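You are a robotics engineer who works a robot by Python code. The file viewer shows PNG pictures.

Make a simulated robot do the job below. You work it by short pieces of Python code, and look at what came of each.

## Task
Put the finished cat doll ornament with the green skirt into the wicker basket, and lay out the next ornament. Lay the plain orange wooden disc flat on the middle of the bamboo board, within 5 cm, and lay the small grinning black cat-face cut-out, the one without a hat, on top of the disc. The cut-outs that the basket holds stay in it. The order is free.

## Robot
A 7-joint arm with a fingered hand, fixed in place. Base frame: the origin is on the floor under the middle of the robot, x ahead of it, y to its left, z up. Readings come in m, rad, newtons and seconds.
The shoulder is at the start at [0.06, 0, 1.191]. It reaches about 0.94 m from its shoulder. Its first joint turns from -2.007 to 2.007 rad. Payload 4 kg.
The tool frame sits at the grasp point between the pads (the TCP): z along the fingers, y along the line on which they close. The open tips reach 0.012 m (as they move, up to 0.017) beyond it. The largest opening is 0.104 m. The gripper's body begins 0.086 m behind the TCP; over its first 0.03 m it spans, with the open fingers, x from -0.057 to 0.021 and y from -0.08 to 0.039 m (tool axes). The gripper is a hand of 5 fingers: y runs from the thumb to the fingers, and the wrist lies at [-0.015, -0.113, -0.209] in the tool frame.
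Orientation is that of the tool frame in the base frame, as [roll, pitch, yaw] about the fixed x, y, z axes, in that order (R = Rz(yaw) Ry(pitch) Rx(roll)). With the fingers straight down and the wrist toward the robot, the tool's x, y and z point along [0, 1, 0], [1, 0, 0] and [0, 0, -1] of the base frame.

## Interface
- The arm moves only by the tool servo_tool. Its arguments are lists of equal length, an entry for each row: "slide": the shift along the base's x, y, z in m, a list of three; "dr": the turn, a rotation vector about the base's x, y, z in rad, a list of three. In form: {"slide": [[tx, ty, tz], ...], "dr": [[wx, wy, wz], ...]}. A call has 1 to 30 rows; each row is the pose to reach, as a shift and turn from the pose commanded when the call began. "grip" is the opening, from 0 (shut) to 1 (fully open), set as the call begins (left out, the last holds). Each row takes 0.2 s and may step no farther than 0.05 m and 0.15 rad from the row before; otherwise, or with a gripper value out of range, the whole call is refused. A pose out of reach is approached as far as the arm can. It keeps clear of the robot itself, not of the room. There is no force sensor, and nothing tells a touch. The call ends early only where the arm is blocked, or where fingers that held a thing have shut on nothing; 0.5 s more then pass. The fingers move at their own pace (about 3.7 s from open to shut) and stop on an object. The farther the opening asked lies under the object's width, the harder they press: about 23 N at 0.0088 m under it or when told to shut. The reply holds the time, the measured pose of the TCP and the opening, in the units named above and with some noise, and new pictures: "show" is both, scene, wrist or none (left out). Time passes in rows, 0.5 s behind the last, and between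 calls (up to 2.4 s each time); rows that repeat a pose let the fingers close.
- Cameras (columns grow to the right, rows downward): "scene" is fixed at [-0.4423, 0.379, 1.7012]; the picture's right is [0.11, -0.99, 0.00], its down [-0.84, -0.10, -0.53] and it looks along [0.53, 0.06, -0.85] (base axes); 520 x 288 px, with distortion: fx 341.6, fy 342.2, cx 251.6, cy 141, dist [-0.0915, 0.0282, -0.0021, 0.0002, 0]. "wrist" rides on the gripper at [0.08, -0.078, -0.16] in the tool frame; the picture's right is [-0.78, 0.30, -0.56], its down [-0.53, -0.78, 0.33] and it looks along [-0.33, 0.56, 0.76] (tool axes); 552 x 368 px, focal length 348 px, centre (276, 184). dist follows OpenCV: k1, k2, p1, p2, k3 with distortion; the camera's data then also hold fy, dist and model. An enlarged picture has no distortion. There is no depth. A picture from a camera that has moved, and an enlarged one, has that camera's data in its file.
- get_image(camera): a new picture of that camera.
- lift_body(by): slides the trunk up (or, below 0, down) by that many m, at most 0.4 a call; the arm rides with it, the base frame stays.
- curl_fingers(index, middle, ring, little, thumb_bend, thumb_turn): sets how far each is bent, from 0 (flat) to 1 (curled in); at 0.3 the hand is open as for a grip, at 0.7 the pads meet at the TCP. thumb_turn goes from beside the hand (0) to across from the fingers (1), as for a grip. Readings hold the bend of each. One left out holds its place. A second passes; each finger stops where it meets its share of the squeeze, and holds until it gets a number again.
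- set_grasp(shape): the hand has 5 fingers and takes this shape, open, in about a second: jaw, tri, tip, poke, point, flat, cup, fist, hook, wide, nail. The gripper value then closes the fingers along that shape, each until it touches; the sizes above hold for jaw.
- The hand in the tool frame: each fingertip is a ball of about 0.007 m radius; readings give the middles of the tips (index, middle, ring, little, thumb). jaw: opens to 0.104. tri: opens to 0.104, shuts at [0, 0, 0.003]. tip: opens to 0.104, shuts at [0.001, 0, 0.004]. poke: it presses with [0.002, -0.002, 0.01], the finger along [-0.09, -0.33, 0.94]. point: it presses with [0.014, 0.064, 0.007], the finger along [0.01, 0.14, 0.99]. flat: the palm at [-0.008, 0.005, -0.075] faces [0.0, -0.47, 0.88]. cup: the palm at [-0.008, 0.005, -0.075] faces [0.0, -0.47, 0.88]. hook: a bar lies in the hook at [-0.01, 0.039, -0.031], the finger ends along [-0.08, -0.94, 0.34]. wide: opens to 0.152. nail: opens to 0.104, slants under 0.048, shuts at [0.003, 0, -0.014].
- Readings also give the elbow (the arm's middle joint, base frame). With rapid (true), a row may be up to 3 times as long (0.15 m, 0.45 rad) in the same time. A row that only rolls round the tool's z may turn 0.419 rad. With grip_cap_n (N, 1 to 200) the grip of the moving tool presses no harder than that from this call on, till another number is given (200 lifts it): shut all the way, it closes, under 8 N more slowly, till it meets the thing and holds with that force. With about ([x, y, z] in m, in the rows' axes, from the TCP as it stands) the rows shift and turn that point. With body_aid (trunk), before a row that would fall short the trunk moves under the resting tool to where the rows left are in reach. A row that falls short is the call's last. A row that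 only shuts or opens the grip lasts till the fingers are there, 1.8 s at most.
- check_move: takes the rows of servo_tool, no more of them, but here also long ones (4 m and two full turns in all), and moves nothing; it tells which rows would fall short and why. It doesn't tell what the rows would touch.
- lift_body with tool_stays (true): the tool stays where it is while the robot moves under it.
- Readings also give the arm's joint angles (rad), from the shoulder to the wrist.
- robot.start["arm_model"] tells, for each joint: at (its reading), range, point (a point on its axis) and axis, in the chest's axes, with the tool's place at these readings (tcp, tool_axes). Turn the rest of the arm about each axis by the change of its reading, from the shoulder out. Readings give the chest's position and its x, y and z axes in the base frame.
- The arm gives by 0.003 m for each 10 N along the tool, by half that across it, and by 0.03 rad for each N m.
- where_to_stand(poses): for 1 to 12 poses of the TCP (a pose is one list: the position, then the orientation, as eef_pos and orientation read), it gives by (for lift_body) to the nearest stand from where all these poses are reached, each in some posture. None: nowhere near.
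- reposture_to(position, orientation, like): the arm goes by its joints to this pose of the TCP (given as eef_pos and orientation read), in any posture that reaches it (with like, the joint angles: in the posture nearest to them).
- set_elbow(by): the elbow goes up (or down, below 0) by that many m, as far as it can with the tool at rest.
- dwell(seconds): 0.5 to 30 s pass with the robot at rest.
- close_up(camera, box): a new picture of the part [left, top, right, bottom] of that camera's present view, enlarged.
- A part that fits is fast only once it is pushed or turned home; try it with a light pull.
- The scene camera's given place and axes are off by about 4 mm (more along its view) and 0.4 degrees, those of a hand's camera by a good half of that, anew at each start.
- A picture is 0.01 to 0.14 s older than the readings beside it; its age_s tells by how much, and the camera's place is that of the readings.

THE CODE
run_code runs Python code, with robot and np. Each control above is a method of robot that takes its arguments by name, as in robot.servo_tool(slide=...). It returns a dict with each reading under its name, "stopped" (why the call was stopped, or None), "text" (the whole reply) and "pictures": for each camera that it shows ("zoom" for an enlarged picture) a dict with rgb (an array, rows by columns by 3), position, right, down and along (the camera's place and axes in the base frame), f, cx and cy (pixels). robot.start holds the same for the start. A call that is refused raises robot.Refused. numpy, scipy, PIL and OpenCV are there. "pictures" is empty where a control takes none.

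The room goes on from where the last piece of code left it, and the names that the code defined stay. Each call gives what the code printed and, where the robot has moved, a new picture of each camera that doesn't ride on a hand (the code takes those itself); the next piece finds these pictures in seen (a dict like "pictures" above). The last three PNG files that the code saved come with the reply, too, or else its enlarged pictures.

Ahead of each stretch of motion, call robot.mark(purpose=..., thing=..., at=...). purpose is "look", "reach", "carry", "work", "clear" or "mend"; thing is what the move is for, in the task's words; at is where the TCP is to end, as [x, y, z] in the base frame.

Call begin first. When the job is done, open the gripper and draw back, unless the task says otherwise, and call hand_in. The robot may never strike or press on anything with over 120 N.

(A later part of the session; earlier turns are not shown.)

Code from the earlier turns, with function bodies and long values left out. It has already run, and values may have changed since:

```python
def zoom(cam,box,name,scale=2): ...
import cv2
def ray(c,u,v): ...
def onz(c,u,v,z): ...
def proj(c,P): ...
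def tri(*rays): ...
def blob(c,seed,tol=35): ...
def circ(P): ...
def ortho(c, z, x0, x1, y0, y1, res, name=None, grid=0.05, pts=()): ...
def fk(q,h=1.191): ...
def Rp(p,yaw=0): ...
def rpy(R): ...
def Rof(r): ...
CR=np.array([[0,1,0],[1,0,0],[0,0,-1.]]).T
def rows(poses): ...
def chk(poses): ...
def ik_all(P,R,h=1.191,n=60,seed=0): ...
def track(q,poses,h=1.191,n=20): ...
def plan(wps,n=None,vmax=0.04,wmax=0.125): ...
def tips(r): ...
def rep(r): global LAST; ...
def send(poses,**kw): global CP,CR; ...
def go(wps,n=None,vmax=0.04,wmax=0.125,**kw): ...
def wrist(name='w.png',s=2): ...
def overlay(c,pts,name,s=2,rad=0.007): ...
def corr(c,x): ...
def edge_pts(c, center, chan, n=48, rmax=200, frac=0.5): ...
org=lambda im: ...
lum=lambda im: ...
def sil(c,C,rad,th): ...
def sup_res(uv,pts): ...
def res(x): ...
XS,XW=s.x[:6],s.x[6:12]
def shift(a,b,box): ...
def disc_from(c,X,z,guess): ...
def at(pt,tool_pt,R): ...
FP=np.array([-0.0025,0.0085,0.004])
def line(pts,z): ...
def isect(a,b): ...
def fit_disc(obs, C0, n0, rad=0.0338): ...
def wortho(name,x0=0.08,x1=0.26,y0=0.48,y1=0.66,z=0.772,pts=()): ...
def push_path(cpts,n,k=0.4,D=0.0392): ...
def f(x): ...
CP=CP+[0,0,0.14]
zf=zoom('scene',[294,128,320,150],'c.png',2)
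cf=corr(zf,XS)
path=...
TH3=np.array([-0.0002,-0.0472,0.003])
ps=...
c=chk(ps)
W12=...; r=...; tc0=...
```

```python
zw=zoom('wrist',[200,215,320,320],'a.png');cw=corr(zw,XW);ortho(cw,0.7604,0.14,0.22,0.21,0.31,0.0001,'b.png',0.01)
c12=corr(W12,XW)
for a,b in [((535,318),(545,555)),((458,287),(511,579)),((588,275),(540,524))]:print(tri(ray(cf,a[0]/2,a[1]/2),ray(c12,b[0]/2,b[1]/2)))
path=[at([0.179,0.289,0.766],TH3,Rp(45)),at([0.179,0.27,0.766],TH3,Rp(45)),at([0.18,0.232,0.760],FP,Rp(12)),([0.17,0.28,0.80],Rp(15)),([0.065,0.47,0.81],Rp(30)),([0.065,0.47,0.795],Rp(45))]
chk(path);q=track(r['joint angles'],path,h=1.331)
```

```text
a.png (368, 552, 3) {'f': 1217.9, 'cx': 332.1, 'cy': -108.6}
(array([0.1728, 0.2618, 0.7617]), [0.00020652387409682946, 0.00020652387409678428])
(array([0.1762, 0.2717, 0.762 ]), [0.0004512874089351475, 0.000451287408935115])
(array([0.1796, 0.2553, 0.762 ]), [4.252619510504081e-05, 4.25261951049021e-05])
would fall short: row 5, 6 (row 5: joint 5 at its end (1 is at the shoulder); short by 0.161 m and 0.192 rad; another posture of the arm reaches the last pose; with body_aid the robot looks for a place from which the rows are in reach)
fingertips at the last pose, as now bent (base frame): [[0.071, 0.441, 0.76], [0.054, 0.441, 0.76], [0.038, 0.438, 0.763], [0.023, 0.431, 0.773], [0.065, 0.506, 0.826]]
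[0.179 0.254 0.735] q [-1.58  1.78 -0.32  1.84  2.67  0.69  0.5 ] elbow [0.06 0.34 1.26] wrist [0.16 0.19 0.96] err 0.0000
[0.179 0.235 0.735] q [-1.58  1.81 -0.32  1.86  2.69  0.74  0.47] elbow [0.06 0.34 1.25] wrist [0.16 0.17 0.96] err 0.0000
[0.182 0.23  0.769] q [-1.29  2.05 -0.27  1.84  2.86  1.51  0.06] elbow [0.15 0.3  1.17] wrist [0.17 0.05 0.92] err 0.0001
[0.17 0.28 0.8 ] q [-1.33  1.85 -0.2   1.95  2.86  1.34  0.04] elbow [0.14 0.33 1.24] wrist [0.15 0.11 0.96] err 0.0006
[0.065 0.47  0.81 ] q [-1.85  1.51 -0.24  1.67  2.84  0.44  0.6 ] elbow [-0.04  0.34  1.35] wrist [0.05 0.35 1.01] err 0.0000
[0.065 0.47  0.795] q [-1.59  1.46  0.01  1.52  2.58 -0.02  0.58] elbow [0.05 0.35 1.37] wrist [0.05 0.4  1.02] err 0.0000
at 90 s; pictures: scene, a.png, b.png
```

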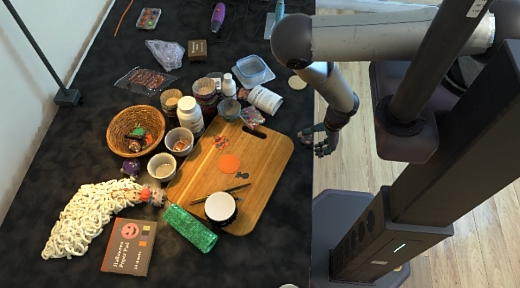

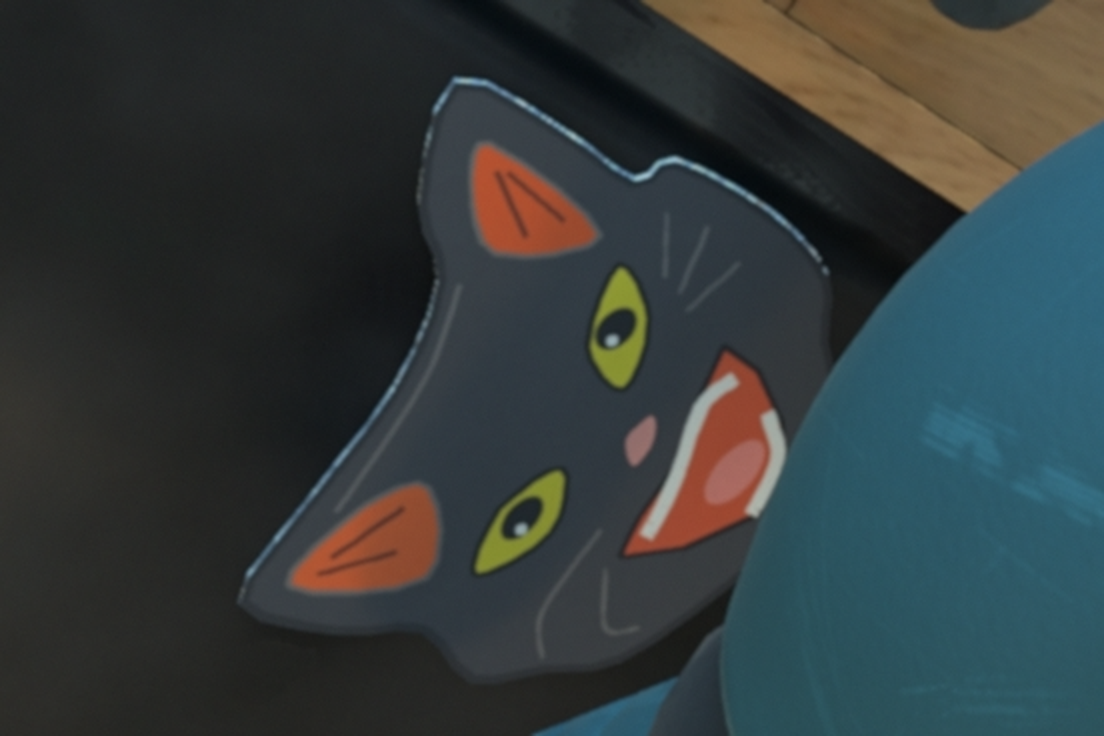

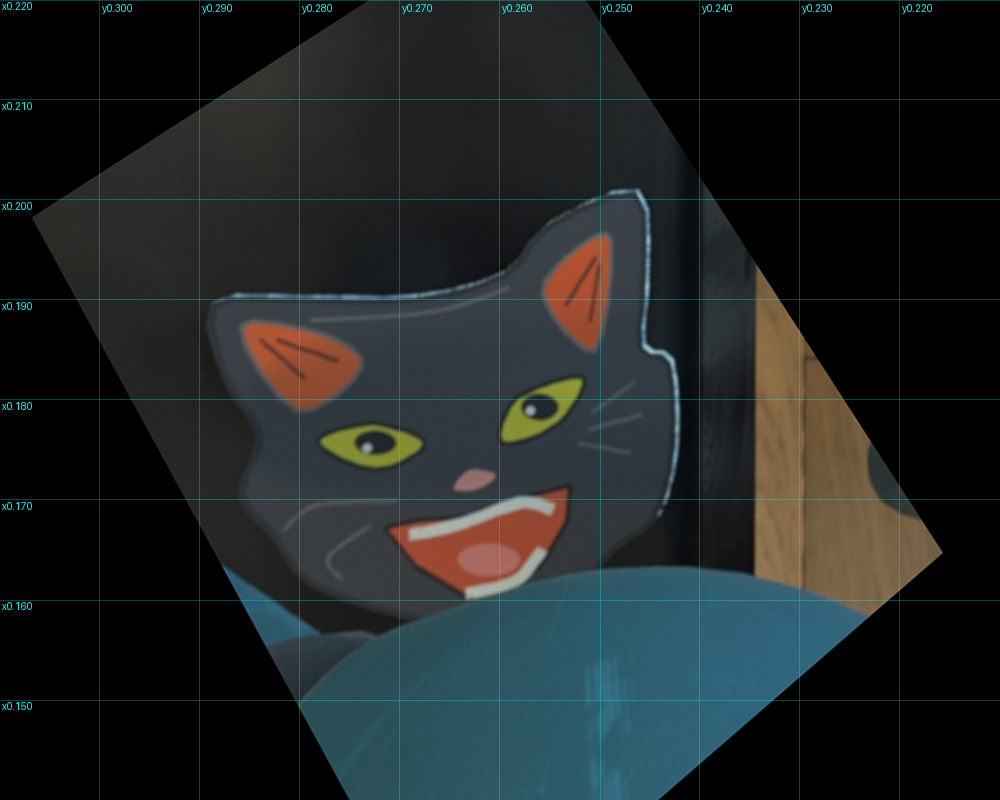

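```python
pre=path[:3]
for yaw in (-25,-12,12,25):
    pth=pre+[([0.178,0.26,0.79],Rp(13,yaw*0.2)),([0.12,0.36,0.81],Rp(18,yaw)),([0.063,0.47,0.81],Rp(30,yaw)),([0.063,0.475,0.795],Rp(45,yaw)),([0.063,0.47,0.795],Rp(65,yaw))]
    print(yaw,robot.check_move(**rows(pth))['text'].split('\n')[0]);q=track(r['joint angles'],pth,h=1.331,n=10)
```

```text
-25 would fall short: row 5, 6, 7, 8 (row 5: the arm would meet the robot's body; short by 0.062 m and 0.192 rad; another posture of the arm reaches the last pose; with body_aid the robot looks for a place from which the rows are in reach)
[0.179 0.254 0.735] q [-1.58  1.78 -0.32  1.84  2.67  0.69  0.5 ] elbow [0.06 0.34 1.26] wrist [0.16 0.19 0.96] err 0.0000
[0.179 0.235 0.735] q [-1.58  1.81 -0.32  1.86  2.69  0.74  0.47] elbow [0.06 0.34 1.25] wrist [0.16 0.17 0.96] err 0.0000
[0.182 0.23  0.769] q [-1.3   2.06 -0.27  1.84  2.86  1.51  0.07] elbow [0.14 0.3  1.17] wrist [0.17 0.05 0.92] err 0.0015
[0.178 0.26  0.79 ] q [-1.2   1.91 -0.15  1.92  2.86  1.4  -0.04] elbow [0.18 0.31 1.22] wrist [0.15 0.08 0.95] err 0.0029
[0.12 0.36 0.81] q [-0.25  2.25  0.7   1.9   2.86  1.24 -1.38] elbow [0.33 0.07 1.11] wrist [0.03 0.21 0.99] err 0.0475
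[0.063 0.47  0.81 ] q [-0.51  2.71  1.64  1.66  2.86  1.43 -2.23] elbow [0.19 0.07 1.01] wrist [0.03 0.38 1.05] err 0.1462
[0.063 0.475 0.795] q [-1.23  2.71  2.57  1.61  2.86  1.65 -2.48] elbow [0.11 0.14 1.01] wrist [0.02 0.45 1.15] err 0.2172
[0.063 0.47  0.795] q [-1.4   2.71  2.57  1.33  2.86  1.85 -2.54] elbow [0.08 0.15 1.01] wrist [-0.05  0.47  1.06] err 0.0865
-12 would fall short: row 5, 6, 7, 8 (row 5: joint 5 at its end (1 is at the shoulder); short by 0.045 m and 0.087 rad; another posture of the arm reaches the last pose; with body_aid the robot looks for a place from which the rows are in reach)
[0.179 0.254 0.735] q [-1.58  1.78 -0.32  1.84  2.67  0.69  0.5 ] elbow [0.06 0.34 1.26] wrist [0.16 0.19 0.96] err 0.0000
[0.179 0.235 0.735] q [-1.58  1.81 -0.32  1.86  2.69  0.74  0.47] elbow [0.06 0.34 1.25] wrist [0.16 0.17 0.96] err 0.0000
[0.182 0.23  0.769] q [-1.3   2.06 -0.27  1.84  2.86  1.51  0.07] elbow [0.14 0.3  1.17] wrist [0.17 0.05 0.92] err 0.0015
[0.178 0.26  0.79 ] q [-1.26  1.92 -0.2   1.91  2.86  1.42  0.02] elbow [0.16 0.31 1.21] wrist [0.16 0.08 0.95] err 0.0014
[0.12 0.36 0.81] q [-0.8   1.82  0.41  1.94  2.86  1.09 -0.76] elbow [0.3  0.24 1.25] wrist [0.07 0.2  0.99] err 0.0606
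[0.063 0.47  0.81 ] q [-0.29  2.71  1.49  1.72  2.86  1.36 -2.52] elbow [0.2  0.04 1.01] wrist [0.06 0.36 1.05] err 0.1578
[0.063 0.475 0.795] q [-1.08  2.71  2.46  1.67  2.86  1.65 -2.71] elbow [0.13 0.13 1.01] wrist [0.05 0.44 1.16] err 0.2426
[0.063 0.47  0.795] q [-1.4   2.71  2.57  1.33  2.86  1.87 -2.77] elbow [0.09 0.15 1.01] wrist [-0.05  0.47  1.06] err 0.0816
12 every row is in reach
[0.179 0.254 0.735] q [-1.58  1.78 -0.32  1.84  2.67  0.69  0.5 ] elbow [0.06 0.34 1.26] wrist [0.16 0.19 0.96] err 0.0000
[0.179 0.235 0.735] q [-1.58  1.81 -0.32  1.86  2.69  0.74  0.47] elbow [0.06 0.34 1.25] wrist [0.16 0.17 0.96] err 0.0000
[0.182 0.23  0.769] q [-1.3   2.06 -0.27  1.84  2.86  1.51  0.07] elbow [0.14 0.3  1.17] wrist [0.17 0.05 0.92] err 0.0015
[0.178 0.26  0.79 ] q [-1.35  1.95 -0.27  1.9   2.84  1.45  0.08] elbow [0.13 0.32 1.2 ] wrist [0.17 0.08 0.95] err 0.0000
[0.12 0.36 0.81] q [-1.53  1.68 -0.22  1.9   2.8   1.09  0.11] elbow [0.07 0.35 1.29] wrist [0.14 0.2  0.98] err 0.0000
[0.063 0.47  0.81 ] q [-1.64  1.49 -0.11  1.67  2.76  0.44  0.25] elbow [0.04 0.35 1.36] wrist [0.07 0.35 1.01] err 0.0000
[0.063 0.475 0.795] q [-1.52  1.47  0.05  1.51  2.61 -0.03  0.27] elbow [0.08 0.35 1.37] wrist [0.06 0.41 1.02] err 0.0000
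[0.063 0.47  0.795] q [-1.45  1.52  0.23  1.26  2.65 -0.64  0.14] elbow [0.1  0.35 1.35] wrist [0.05 0.48 1.03] err 0.0000
25 every row is in reach
[0.179 0.254 0.735] q [-1.58  1.78 -0.32  1.84  2.67  0.69  0.5 ] elbow [0.06 0.34 1.26] wrist [0.16 0.19 0.96] err 0.0000
[0.179 0.235 0.735] q [-1.58  1.81 -0.32  1.86  2.69  0.74  0.47] elbow [0.06 0.34 1.25] wrist [0.16 0.17 0.96] err 0.0000
[0.182 0.23  0.769] q [-1.3   2.06 -0.27  1.84  2.86  1.51  0.07] elbow [0.14 0.3  1.17] wrist [0.17 0.05 0.92] err 0.0015
[0.178 0.26  0.79 ] q [-1.36  1.95 -0.3   1.89  2.81  1.46  0.08] elbow [0.13 0.32 1.2 ] wrist [0.18 0.08 0.95] err 0.0000
[0.12 0.36 0.81] q [-1.58  1.72 -0.35  1.85  2.59  1.15  0.15] elbow [0.06 0.35 1.28] wrist [0.18 0.21 0.98] err 0.0000
[0.063 0.47  0.81 ] q [-1.7   1.51 -0.25  1.65  2.4   0.55  0.47] elbow [0.01 0.35 1.35] wrist [0.1  0.35 1.01] err 0.0000
[0.063 0.475 0.795] q [-1.31  1.49  0.25  1.5   1.79 -0.17  0.65] elbow [0.15 0.34 1.36] wrist [0.08 0.41 1.02] err 0.0000
[0.063 0.47  0.795] q [-1.25  1.59  0.52  1.27  2.09 -0.79  0.22] elbow [0.17 0.33 1.32] wrist [0.04 0.48 1.03] err 0.0000
at 90 s; pictures: scene
```

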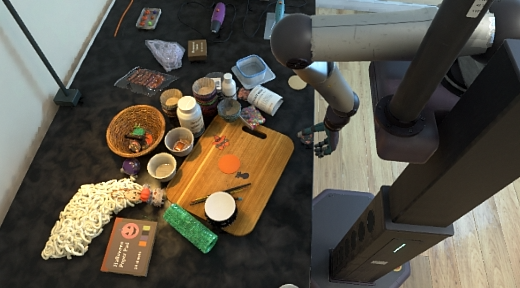

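```python
r=go([at([0.1772,0.2915,0.7663],TH3,Rp(45))],n=4)
tc1=zoom('wrist',[190,288,310,368],'c.png');print(shift(tc0,tc1,(175,180,290,320)))
```

```text
t 91.0 stopped None pos [0.1773, 0.2561, 0.7364] err [-0.0001  0.0001  0.0014] rerr [ 0.0002  0.002  -0.002 ]
 gap 0.079 bend [0.4, 0.4, 0.4, 0.43, 0.39, 0.99] q [-1.578, 1.772, -0.312, 1.843, 2.665, 0.688, 0.496] elbow [0.0579, 0.3443, 1.2599] chest [0.0003, 0.0015, 1.3301]
 tips tool [[0.0054, 0.046, 0.004], [-0.011, 0.0452, 0.0041], [-0.0279, 0.0454, 0.0001], [-0.0419, 0.0439, -0.0124], [0.0002, -0.0478, 0.0025]]
 tips base [[0.1826, 0.2264, 0.701], [0.1662, 0.2271, 0.7016], [0.1493, 0.2241, 0.7043], [0.1353, 0.2164, 0.7142], [0.1776, 0.2917, 0.7684]]
c.png (368, 552, 3) {'f': 1598.4, 'cx': 395.6, 'cy': -478.4}
[-1.3835  2.9696]
at 91 s; pictures: scene, c.png
```

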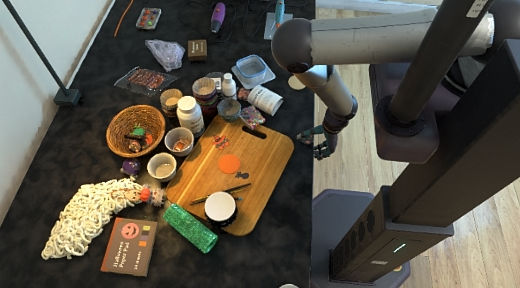

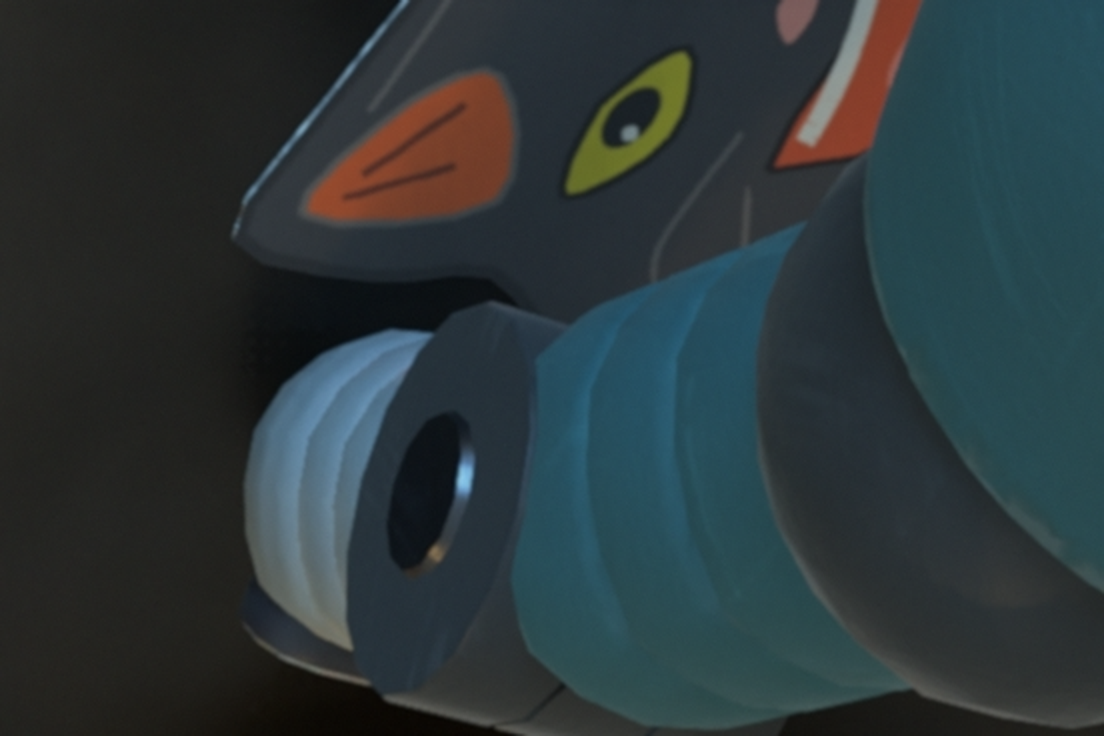

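```python
def face_pose(z=0.7616,name='a.png',box=[292,126,324,152]):
    c=robot.close_up(camera='scene',box=box)['pictures']['zoom'];c=corr(c,XS)
    ortho(c,z,0.14,0.22,0.20,0.30,0.0001,name,0.01)
    im=c['rgb'].astype(int);m=((im[...,1]-im[...,2]>55)&(abs(im[...,0]-im[...,1])<30)).astype(np.uint8)
    m=cv2.dilate(m,np.ones((5,5),np.uint8));n,l,st,ce=cv2.connectedComponentsWithStats(m)
    k=np.argsort(-st[1:,4])[:2]+1;E=np.array(sorted([onz(c,ce[i][0]+.5,ce[i][1]+.5,z) for i in k],key=lambda P:-P[1]))
    if len(E)==2:print('eyes mid',E.mean(0),'angle',np.degrees(np.arctan2(E[1,0]-E[0,0],E[0,1]-E[1,1])))
    return c
face_pose()
robot.mark(purpose='work',thing='small grinning black cat-face cut-out',at=(CP+[0,-0.019,0]).tolist())
r=go([at([0.1772,0.290,0.7657],TH3,Rp(45)),at([0.1772,0.2775,0.7656],TH3,Rp(45))],n=5)
tc1=zoom('wrist',[190,288,310,368],'c.png');print(shift(tc0,tc1,(175,180,290,320)))
face_pose()
```

```text
eyes mid [0.1775 0.2634 0.7616] angle 12.765547281250345
t 92.6 stopped None pos [0.1743, 0.2439, 0.7363] err [-0.0031  0.0019  0.002 ] rerr [ 0.0002  0.002  -0.002 ]
 gap 0.0796 bend [0.4, 0.4, 0.4, 0.43, 0.39, 0.99] q [-1.581, 1.791, -0.314, 1.866, 2.688, 0.726, 0.475] elbow [0.0565, 0.3407, 1.2533] chest [0.0003, 0.0015, 1.33]
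 tips tool [[0.0054, 0.046, 0.004], [-0.011, 0.0452, 0.0041], [-0.0279, 0.0454, 0.0001], [-0.0419, 0.0439, -0.0124], [-0.0002, -0.0469, 0.0035]]
 tips base [[0.1796, 0.2142, 0.7009], [0.1632, 0.2149, 0.7015], [0.1463, 0.2119, 0.7042], [0.1323, 0.2042, 0.7141], [0.1742, 0.2795, 0.767]]
c.png (368, 552, 3) {'f': 1598.4, 'cx': 395.6, 'cy': -478.4}
[ 2.1046 -4.4785]
eyes mid [0.177  0.2533 0.7616] angle 9.06002939752016
at 93 s; pictures: scene, c.png, a.png
```

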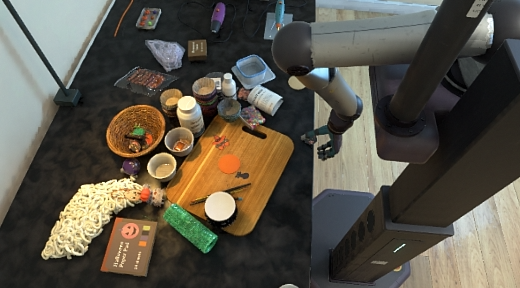

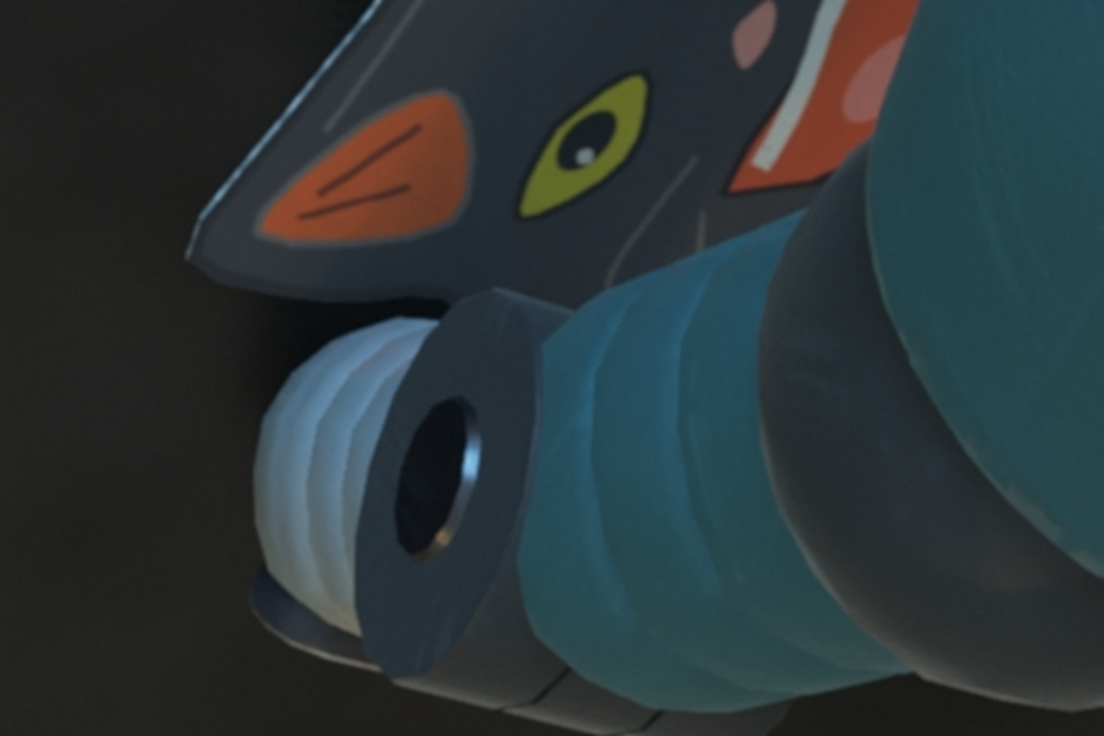

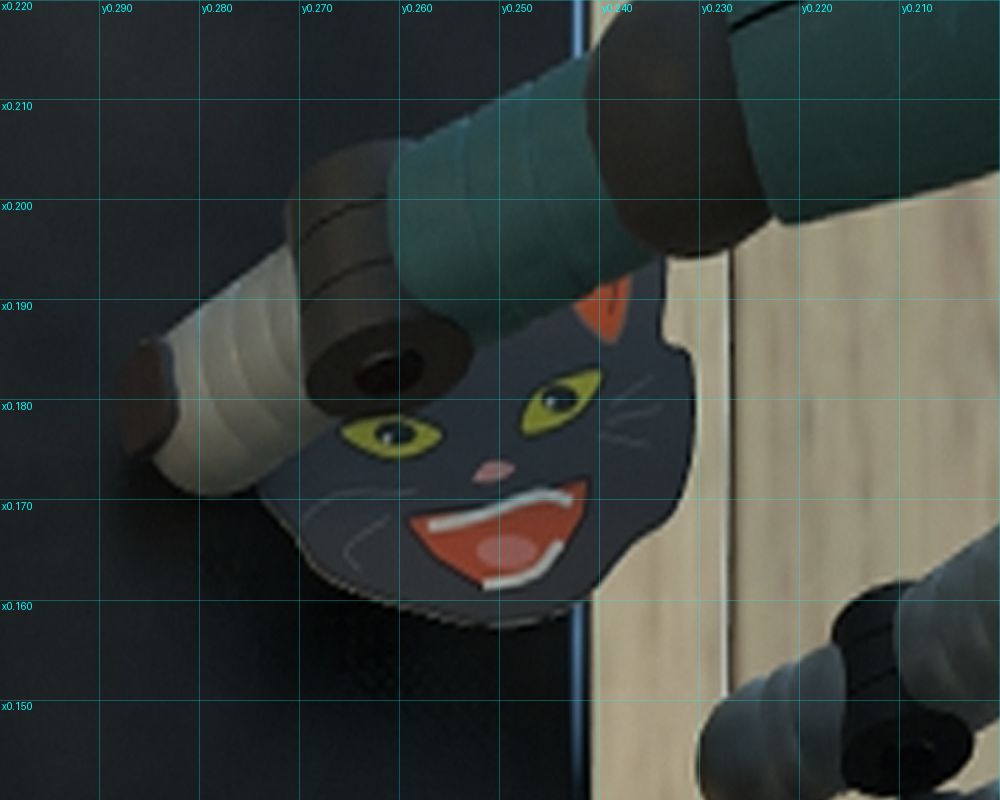

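```python
r=go([at([0.1785,0.2723,0.7656],TH3,Rp(45))],n=3)
tc1=zoom('wrist',[190,288,310,368],'c.png');print(shift(tc0,tc1,(175,180,290,320)))
face_pose()
```

```text
t 93.7 stopped None pos [0.1769, 0.2383, 0.7357] err [-0.0018  0.0015  0.0014] rerr [ 0.0002  0.002  -0.002 ]
 gap 0.0784 bend [0.4, 0.4, 0.4, 0.43, 0.4, 0.98] q [-1.59, 1.808, -0.326, 1.864, 2.688, 0.744, 0.49] elbow [0.0517, 0.3411, 1.2494] chest [0.0001, 0.0027, 1.3308]
 tips tool [[0.0054, 0.046, 0.004], [-0.011, 0.0452, 0.0041], [-0.0279, 0.0454, 0.0001], [-0.0419, 0.0439, -0.0124], [-0.0002, -0.0469, 0.0035]]
 tips base [[0.1822, 0.2086, 0.7003], [0.1658, 0.2093, 0.7009], [0.1489, 0.2063, 0.7036], [0.1349, 0.1986, 0.7135], [0.1768, 0.2739, 0.7664]]
c.png (368, 552, 3) {'f': 1598.4, 'cx': 395.6, 'cy': -478.4}
[-0.9496  0.3859]
eyes mid [0.1791 0.2483 0.7616] angle 7.179632829767787
at 94 s; pictures: scene, c.png, a.png
```

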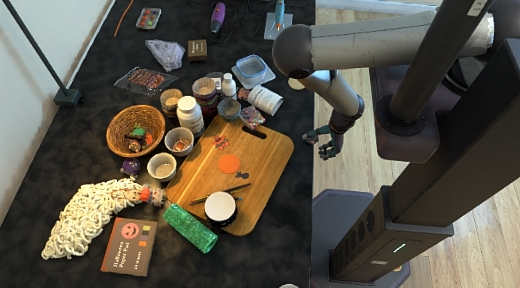

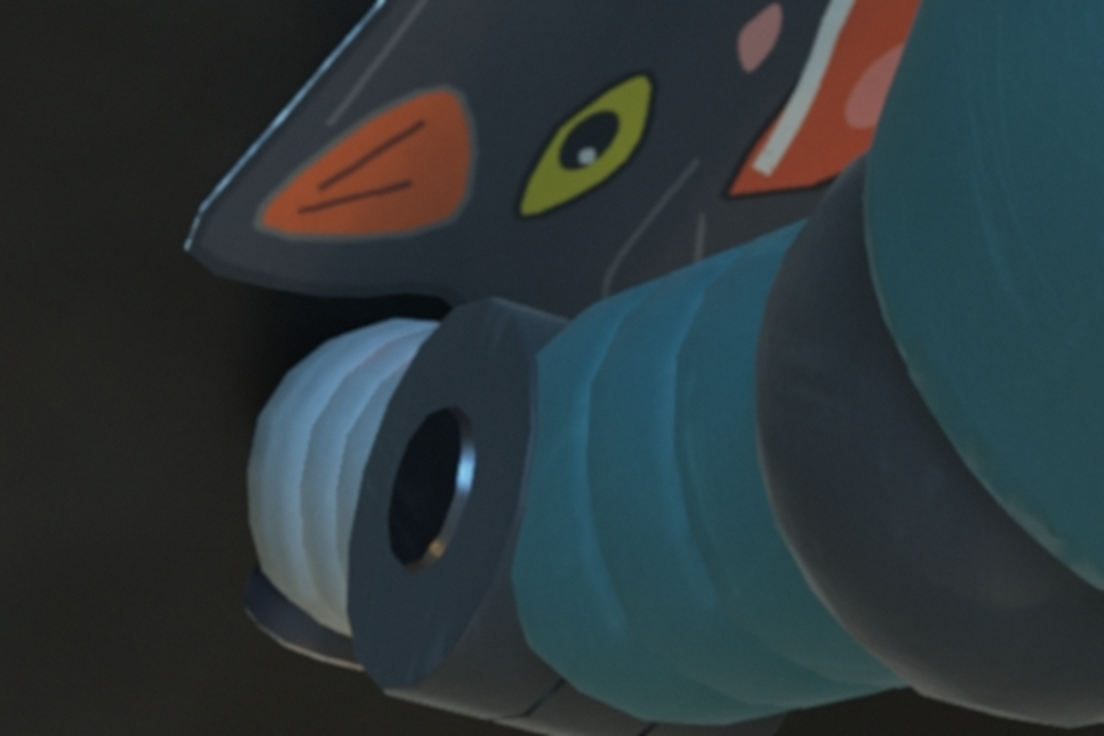

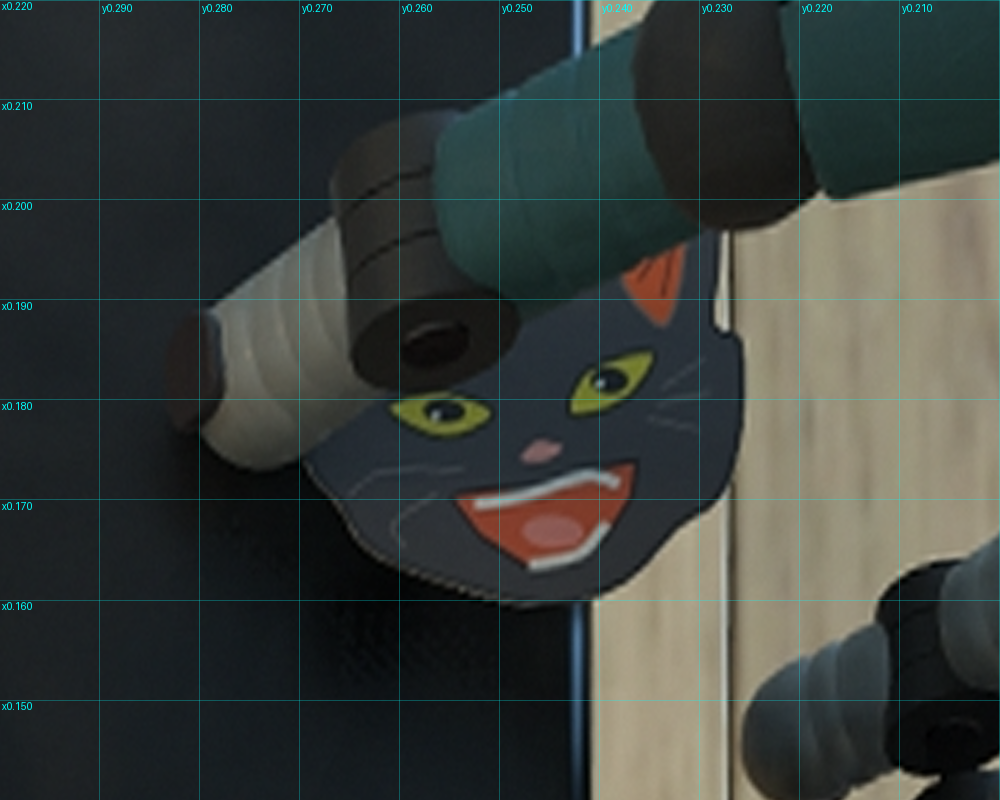

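```python
Rf=Rp(30,4);F30=np.array([-0.0025,0.0222,0.004])
goal=at([0.180,0.2295,0.7485],F30,Rf)
robot.mark(purpose='reach',thing='small grinning black cat-face cut-out',at=at([0.180,0.232,0.7615],F30,Rf)[0].tolist())
r=go([(CP+[0,0.004,0.009],CR)],n=2)
ps=plan([goal],n=9)
for i,(P,R) in enumerate(ps):
    for g in (max(0.03,0.078-0.028*(0.2*(i+1)+0.35)),max(0.03,0.078-0.028*0.2*i)):
        print(i,'F',(P+R@[0.006,0.007+g/2,0.004])[1:],'T',(P+R@[0,-0.008-g/2,0.003])[1:],end='  ')
    print()
face_pose()
r=send(ps,grip=0.29)
zf1=zoom('scene',[292,122,334,156],'b.png');overlay(corr(zf1,XS),tips(r),'b.png',3)
face_pose();zw=zoom('wrist',[190,170,360,300],'c.png')
```

```text
t 94.5 stopped None pos [0.1772, 0.2415, 0.7442] err [-0.0015  0.0007  0.0009] rerr [-0.0028  0.004   0.001 ]
 gap 0.0776 bend [0.4, 0.4, 0.4, 0.43, 0.41, 0.99] q [-1.588, 1.782, -0.326, 1.883, 2.676, 0.738, 0.49] elbow [0.056, 0.341, 1.259] chest [0.0001, 0.0028, 1.3308]
 tips tool [[0.0054, 0.046, 0.004], [-0.011, 0.0452, 0.0041], [-0.0279, 0.0454, 0.0001], [-0.0419, 0.0439, -0.0124], [0.0, -0.046, 0.002]]
 tips base [[0.1825, 0.2117, 0.7089], [0.1661, 0.2123, 0.7095], [0.1492, 0.2093, 0.7122], [0.1353, 0.2016, 0.7222], [0.1773, 0.2755, 0.7752]]
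0 F [0.2167 0.7141] T [0.2704 0.7702]  0 F [0.2113 0.7086] T [0.2758 0.7757]  
1 F [0.2191 0.718 ] T [0.2675 0.7713]  1 F [0.2138 0.7124] T [0.2728 0.7769]  
2 F [0.2216 0.7233] T [0.2641 0.7741]  2 F [0.2165 0.7174] T [0.2692 0.78  ]  
3 F [0.224  0.7287] T [0.2609 0.7768]  3 F [0.2192 0.7227] T [0.2657 0.7829]  
4 F [0.2262 0.7343] T [0.2579 0.7794]  4 F [0.2216 0.7281] T [0.2624 0.7856]  
5 F [0.2282 0.7401] T [0.2549 0.7817]  5 F [0.2239 0.7337] T [0.2592 0.7881]  
6 F [0.2299 0.7456] T [0.2524 0.7843]  6 F [0.2261 0.7395] T [0.2562 0.7904]  
7 F [0.2301 0.7478] T [0.2516 0.7871]  7 F [0.2279 0.744 ] T [0.2539 0.7909]  
8 F [0.2302 0.7487] T [0.2514 0.7881]  8 F [0.2294 0.7473] T [0.2522 0.7895]  
eyes mid [0.1792 0.2479 0.7616] angle 7.6157533422123
t 97.2 stopped None pos [0.1825, 0.2368, 0.7688] err [ 0.0005 -0.0005 -0.0009] rerr [-0.0049  0.0037 -0.0008]
 gap 0.0279 bend [0.58, 0.58, 0.58, 0.58, 0.6, 1.0] q [-1.248, 1.798, -0.23, 1.953, 2.745, 1.047, -0.019] elbow [0.1695, 0.3211, 1.2554] chest [0.0017, 0.0026, 1.3309]
 tips tool [[0.0054, 0.0217, 0.0037], [-0.0118, 0.0224, 0.0045], [-0.0275, 0.0217, 0.0013], [-0.0429, 0.0263, -0.0122], [0.0003, -0.0218, 0.0034]]
 tips base [[0.1883, 0.2294, 0.7482], [0.1712, 0.2286, 0.7472], [0.1557, 0.2251, 0.7495], [0.1413, 0.2101, 0.7524], [0.1819, 0.2507, 0.7859]]
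b.png (289, 520, 3) {'f': 2895.0, 'cx': -262.6, 'cy': 160.9}
eyes mid [0.1797 0.2433 0.7616] angle 10.219092152375309
c.png (368, 552, 3) {'f': 983.7, 'cx': 278.8, 'cy': 39.6}
at 97 s; pictures: scene, b.png, a.png, c.png
```

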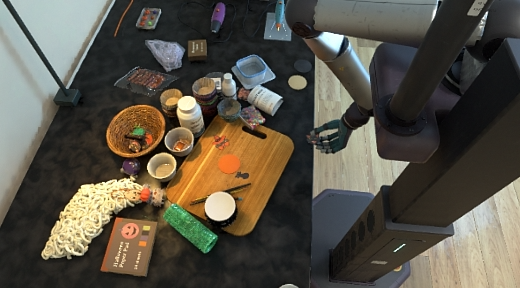

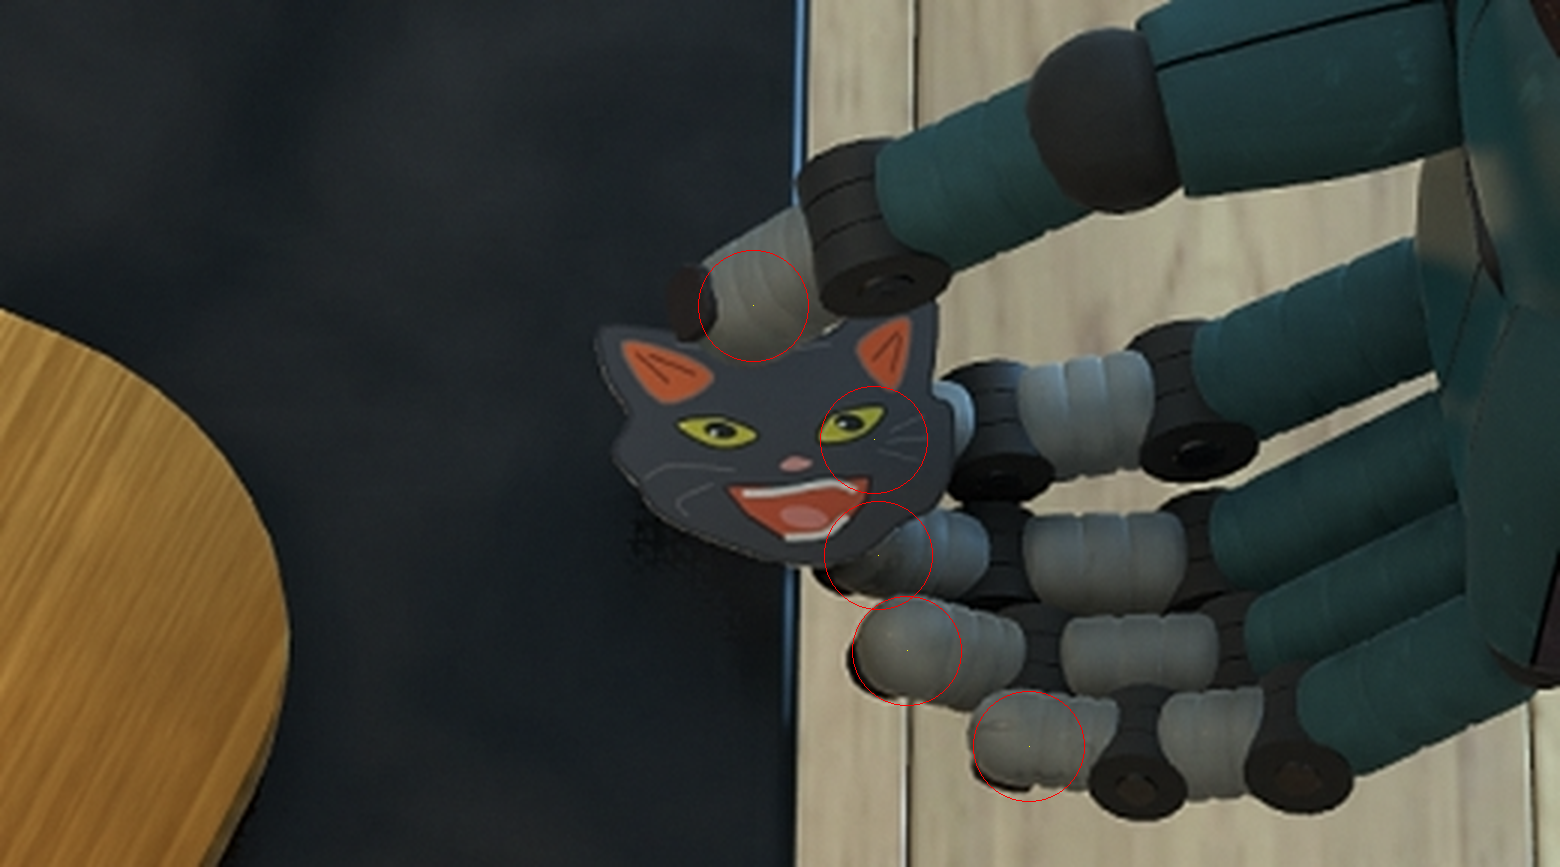

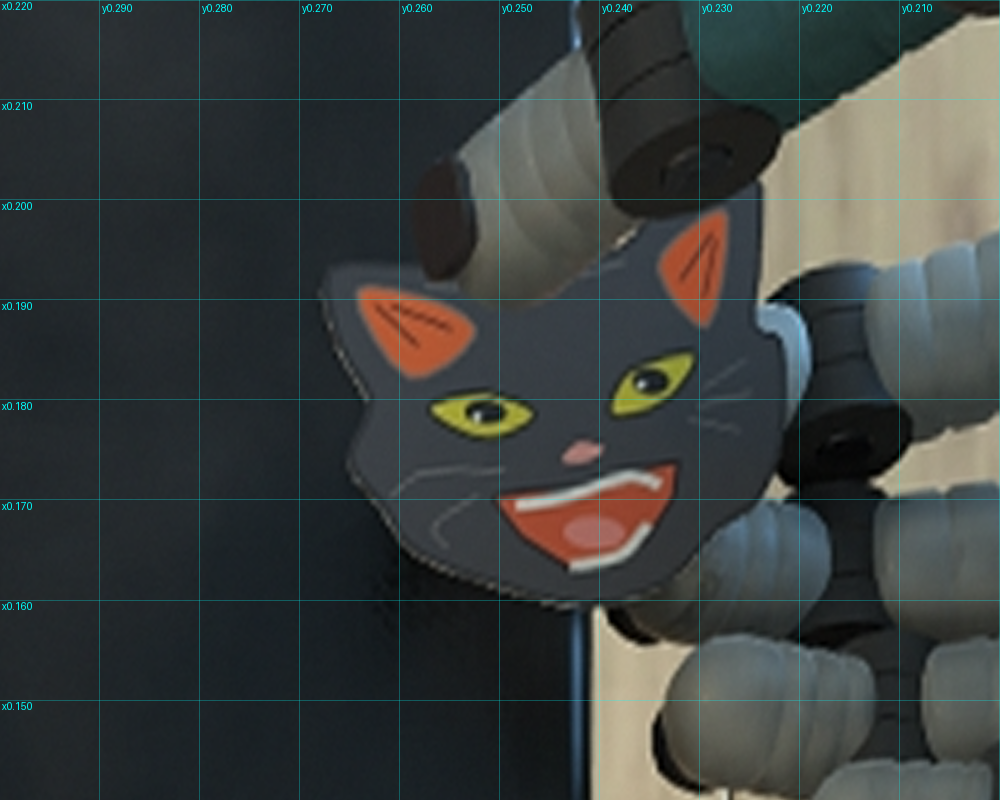

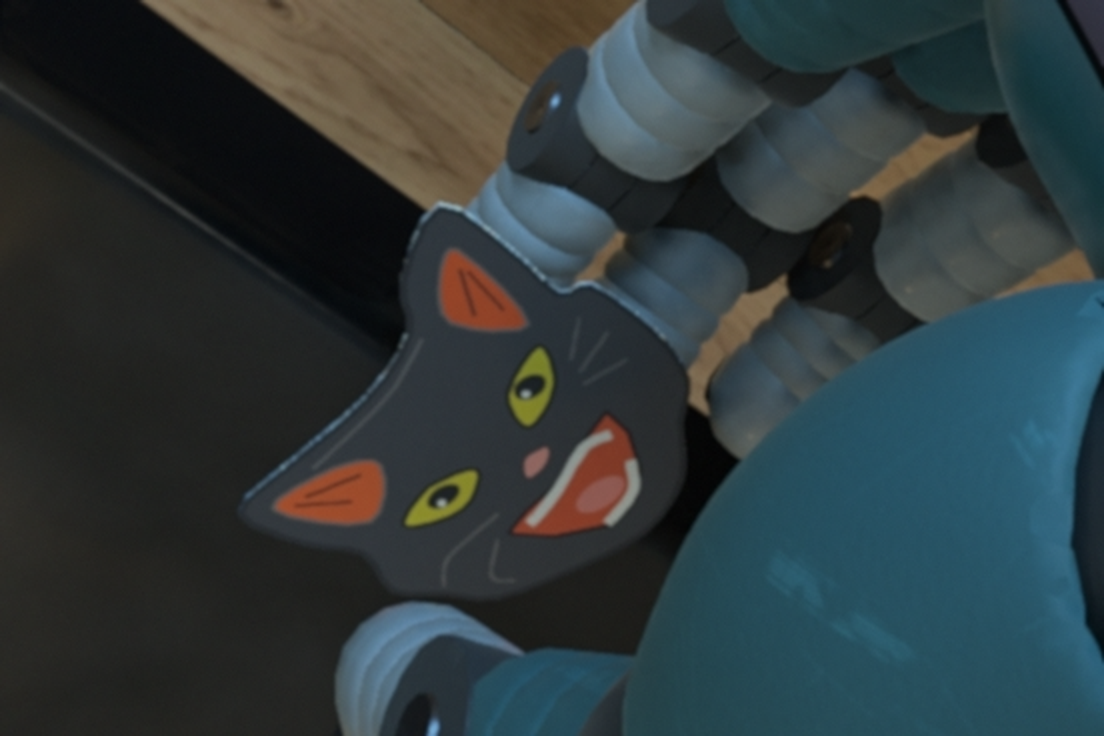

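```python
r=go([at([0.1798,0.2306,0.755],F30,Rf),at([0.1798,0.2304,0.7608],F30,Rf)],n=6)
zf1=zoom('scene',[292,122,334,156],'b.png');overlay(corr(zf1,XS),tips(r),'b.png',3)
zw=zoom('wrist',[190,170,360,300],'c.png')
```

```text
t 98.8 stopped None pos [0.1816, 0.2384, 0.782] err [-0.0002  0.0002 -0.    ] rerr [-0.0049  0.0037  0.0002]
 gap 0.0279 bend [0.58, 0.58, 0.58, 0.58, 0.6, 1.0] q [-1.25, 1.765, -0.232, 1.993, 2.74, 1.052, -0.023] elbow [0.1676, 0.3251, 1.2654] chest [0.0016, 0.0027, 1.3309]
 tips tool [[0.0054, 0.0217, 0.0037], [-0.0118, 0.0224, 0.0045], [-0.0275, 0.0217, 0.0013], [-0.0429, 0.0263, -0.0122], [0.0003, -0.0218, 0.0034]]
 tips base [[0.1874, 0.2311, 0.7614], [0.1703, 0.2302, 0.7604], [0.1548, 0.2267, 0.7627], [0.1404, 0.2117, 0.7656], [0.181, 0.2523, 0.7991]]
b.png (289, 520, 3) {'f': 2895.0, 'cx': -262.6, 'cy': 160.9}
c.png (368, 552, 3) {'f': 983.7, 'cx': 278.8, 'cy': 39.6}
at 99 s; pictures: scene, b.png, c.png
```

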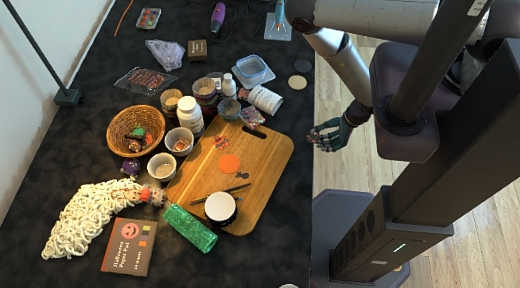

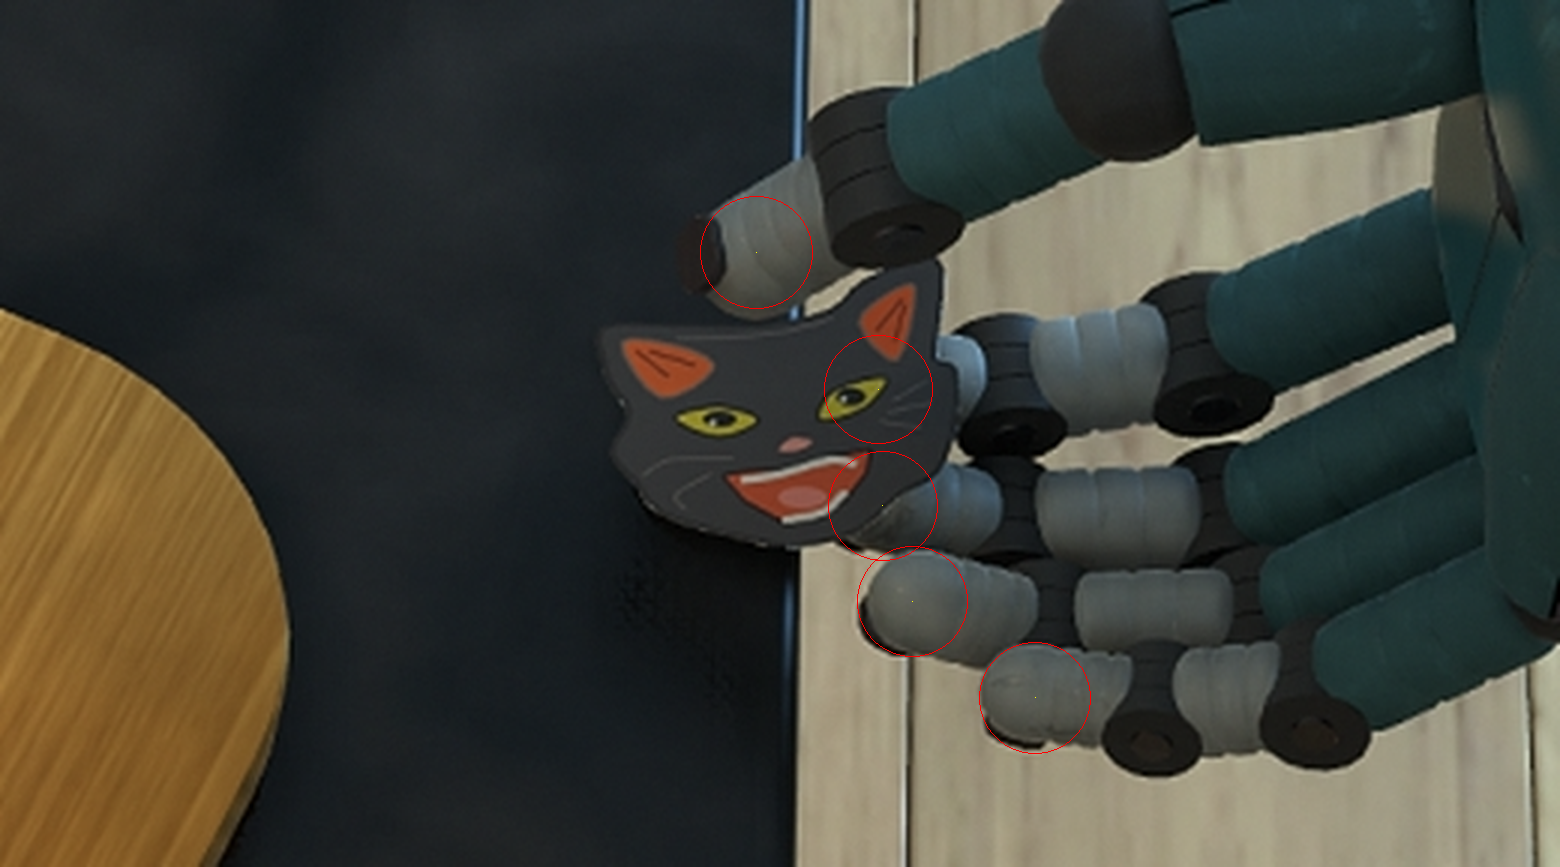

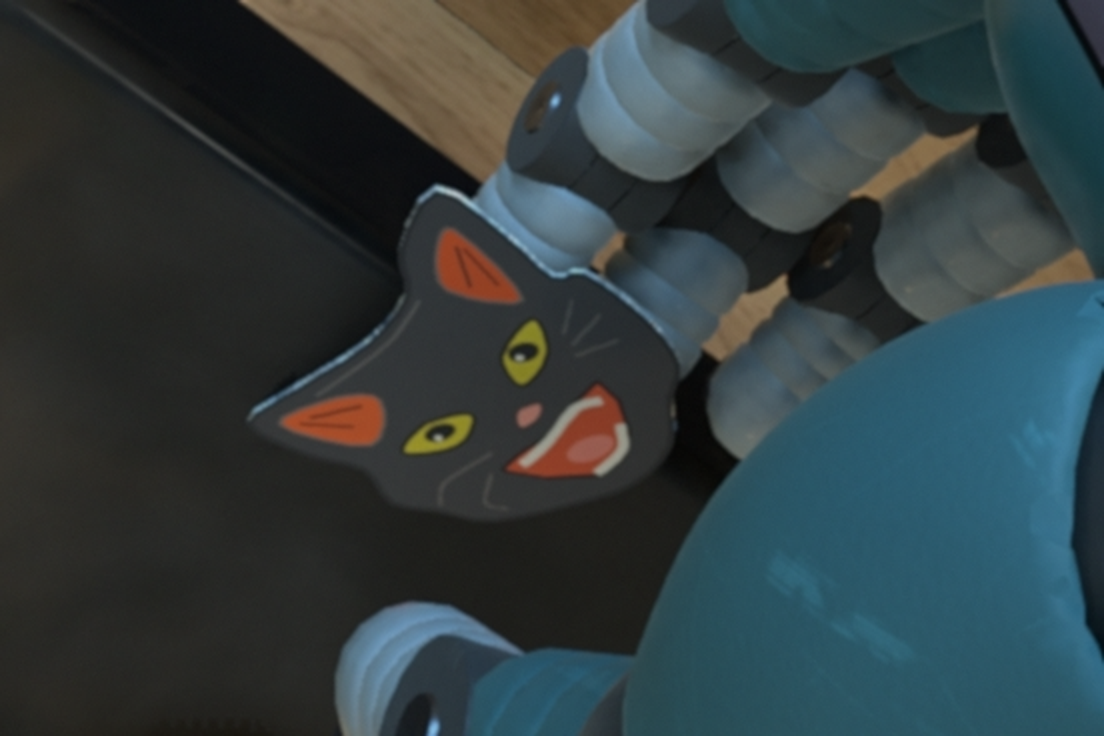

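```python
r=send([(CP,CR)],grip=0.0,grip_cap_n=2)
zwA=zoom('wrist',[190,200,330,310],'c.png')
zf1=zoom('scene',[292,122,334,156],'b.png');overlay(corr(zf1,XS),tips(r),'b.png',3)
```

```text
t 100.5 stopped None pos [0.1815, 0.2388, 0.7822] err [-0.0003  0.0006  0.0002] rerr [-0.0049  0.0037  0.0002]
 gap 0.0 bend [0.66, 0.71, 0.71, 0.71, 0.7, 1.0] q [-1.25, 1.763, -0.232, 1.993, 2.742, 1.052, -0.023] elbow [0.1676, 0.3251, 1.2654] chest [0.0016, 0.0027, 1.3309]
 tips tool [[0.0058, 0.0129, 0.0035], [-0.0113, 0.0036, 0.004], [-0.0267, 0.0036, -0.0001], [-0.0415, 0.0056, -0.0119], [0.0002, -0.0045, 0.0031]]
 tips base [[0.1875, 0.2357, 0.7693], [0.1701, 0.2396, 0.7771], [0.155, 0.235, 0.7792], [0.141, 0.2228, 0.7835], [0.1814, 0.2437, 0.7845]]
c.png (368, 552, 3) {'f': 1162.5, 'cx': 329.5, 'cy': -53.5}
b.png (289, 520, 3) {'f': 2895.0, 'cx': -262.6, 'cy': 160.9}
at 100 s; pictures: scene, c.png, b.png
```

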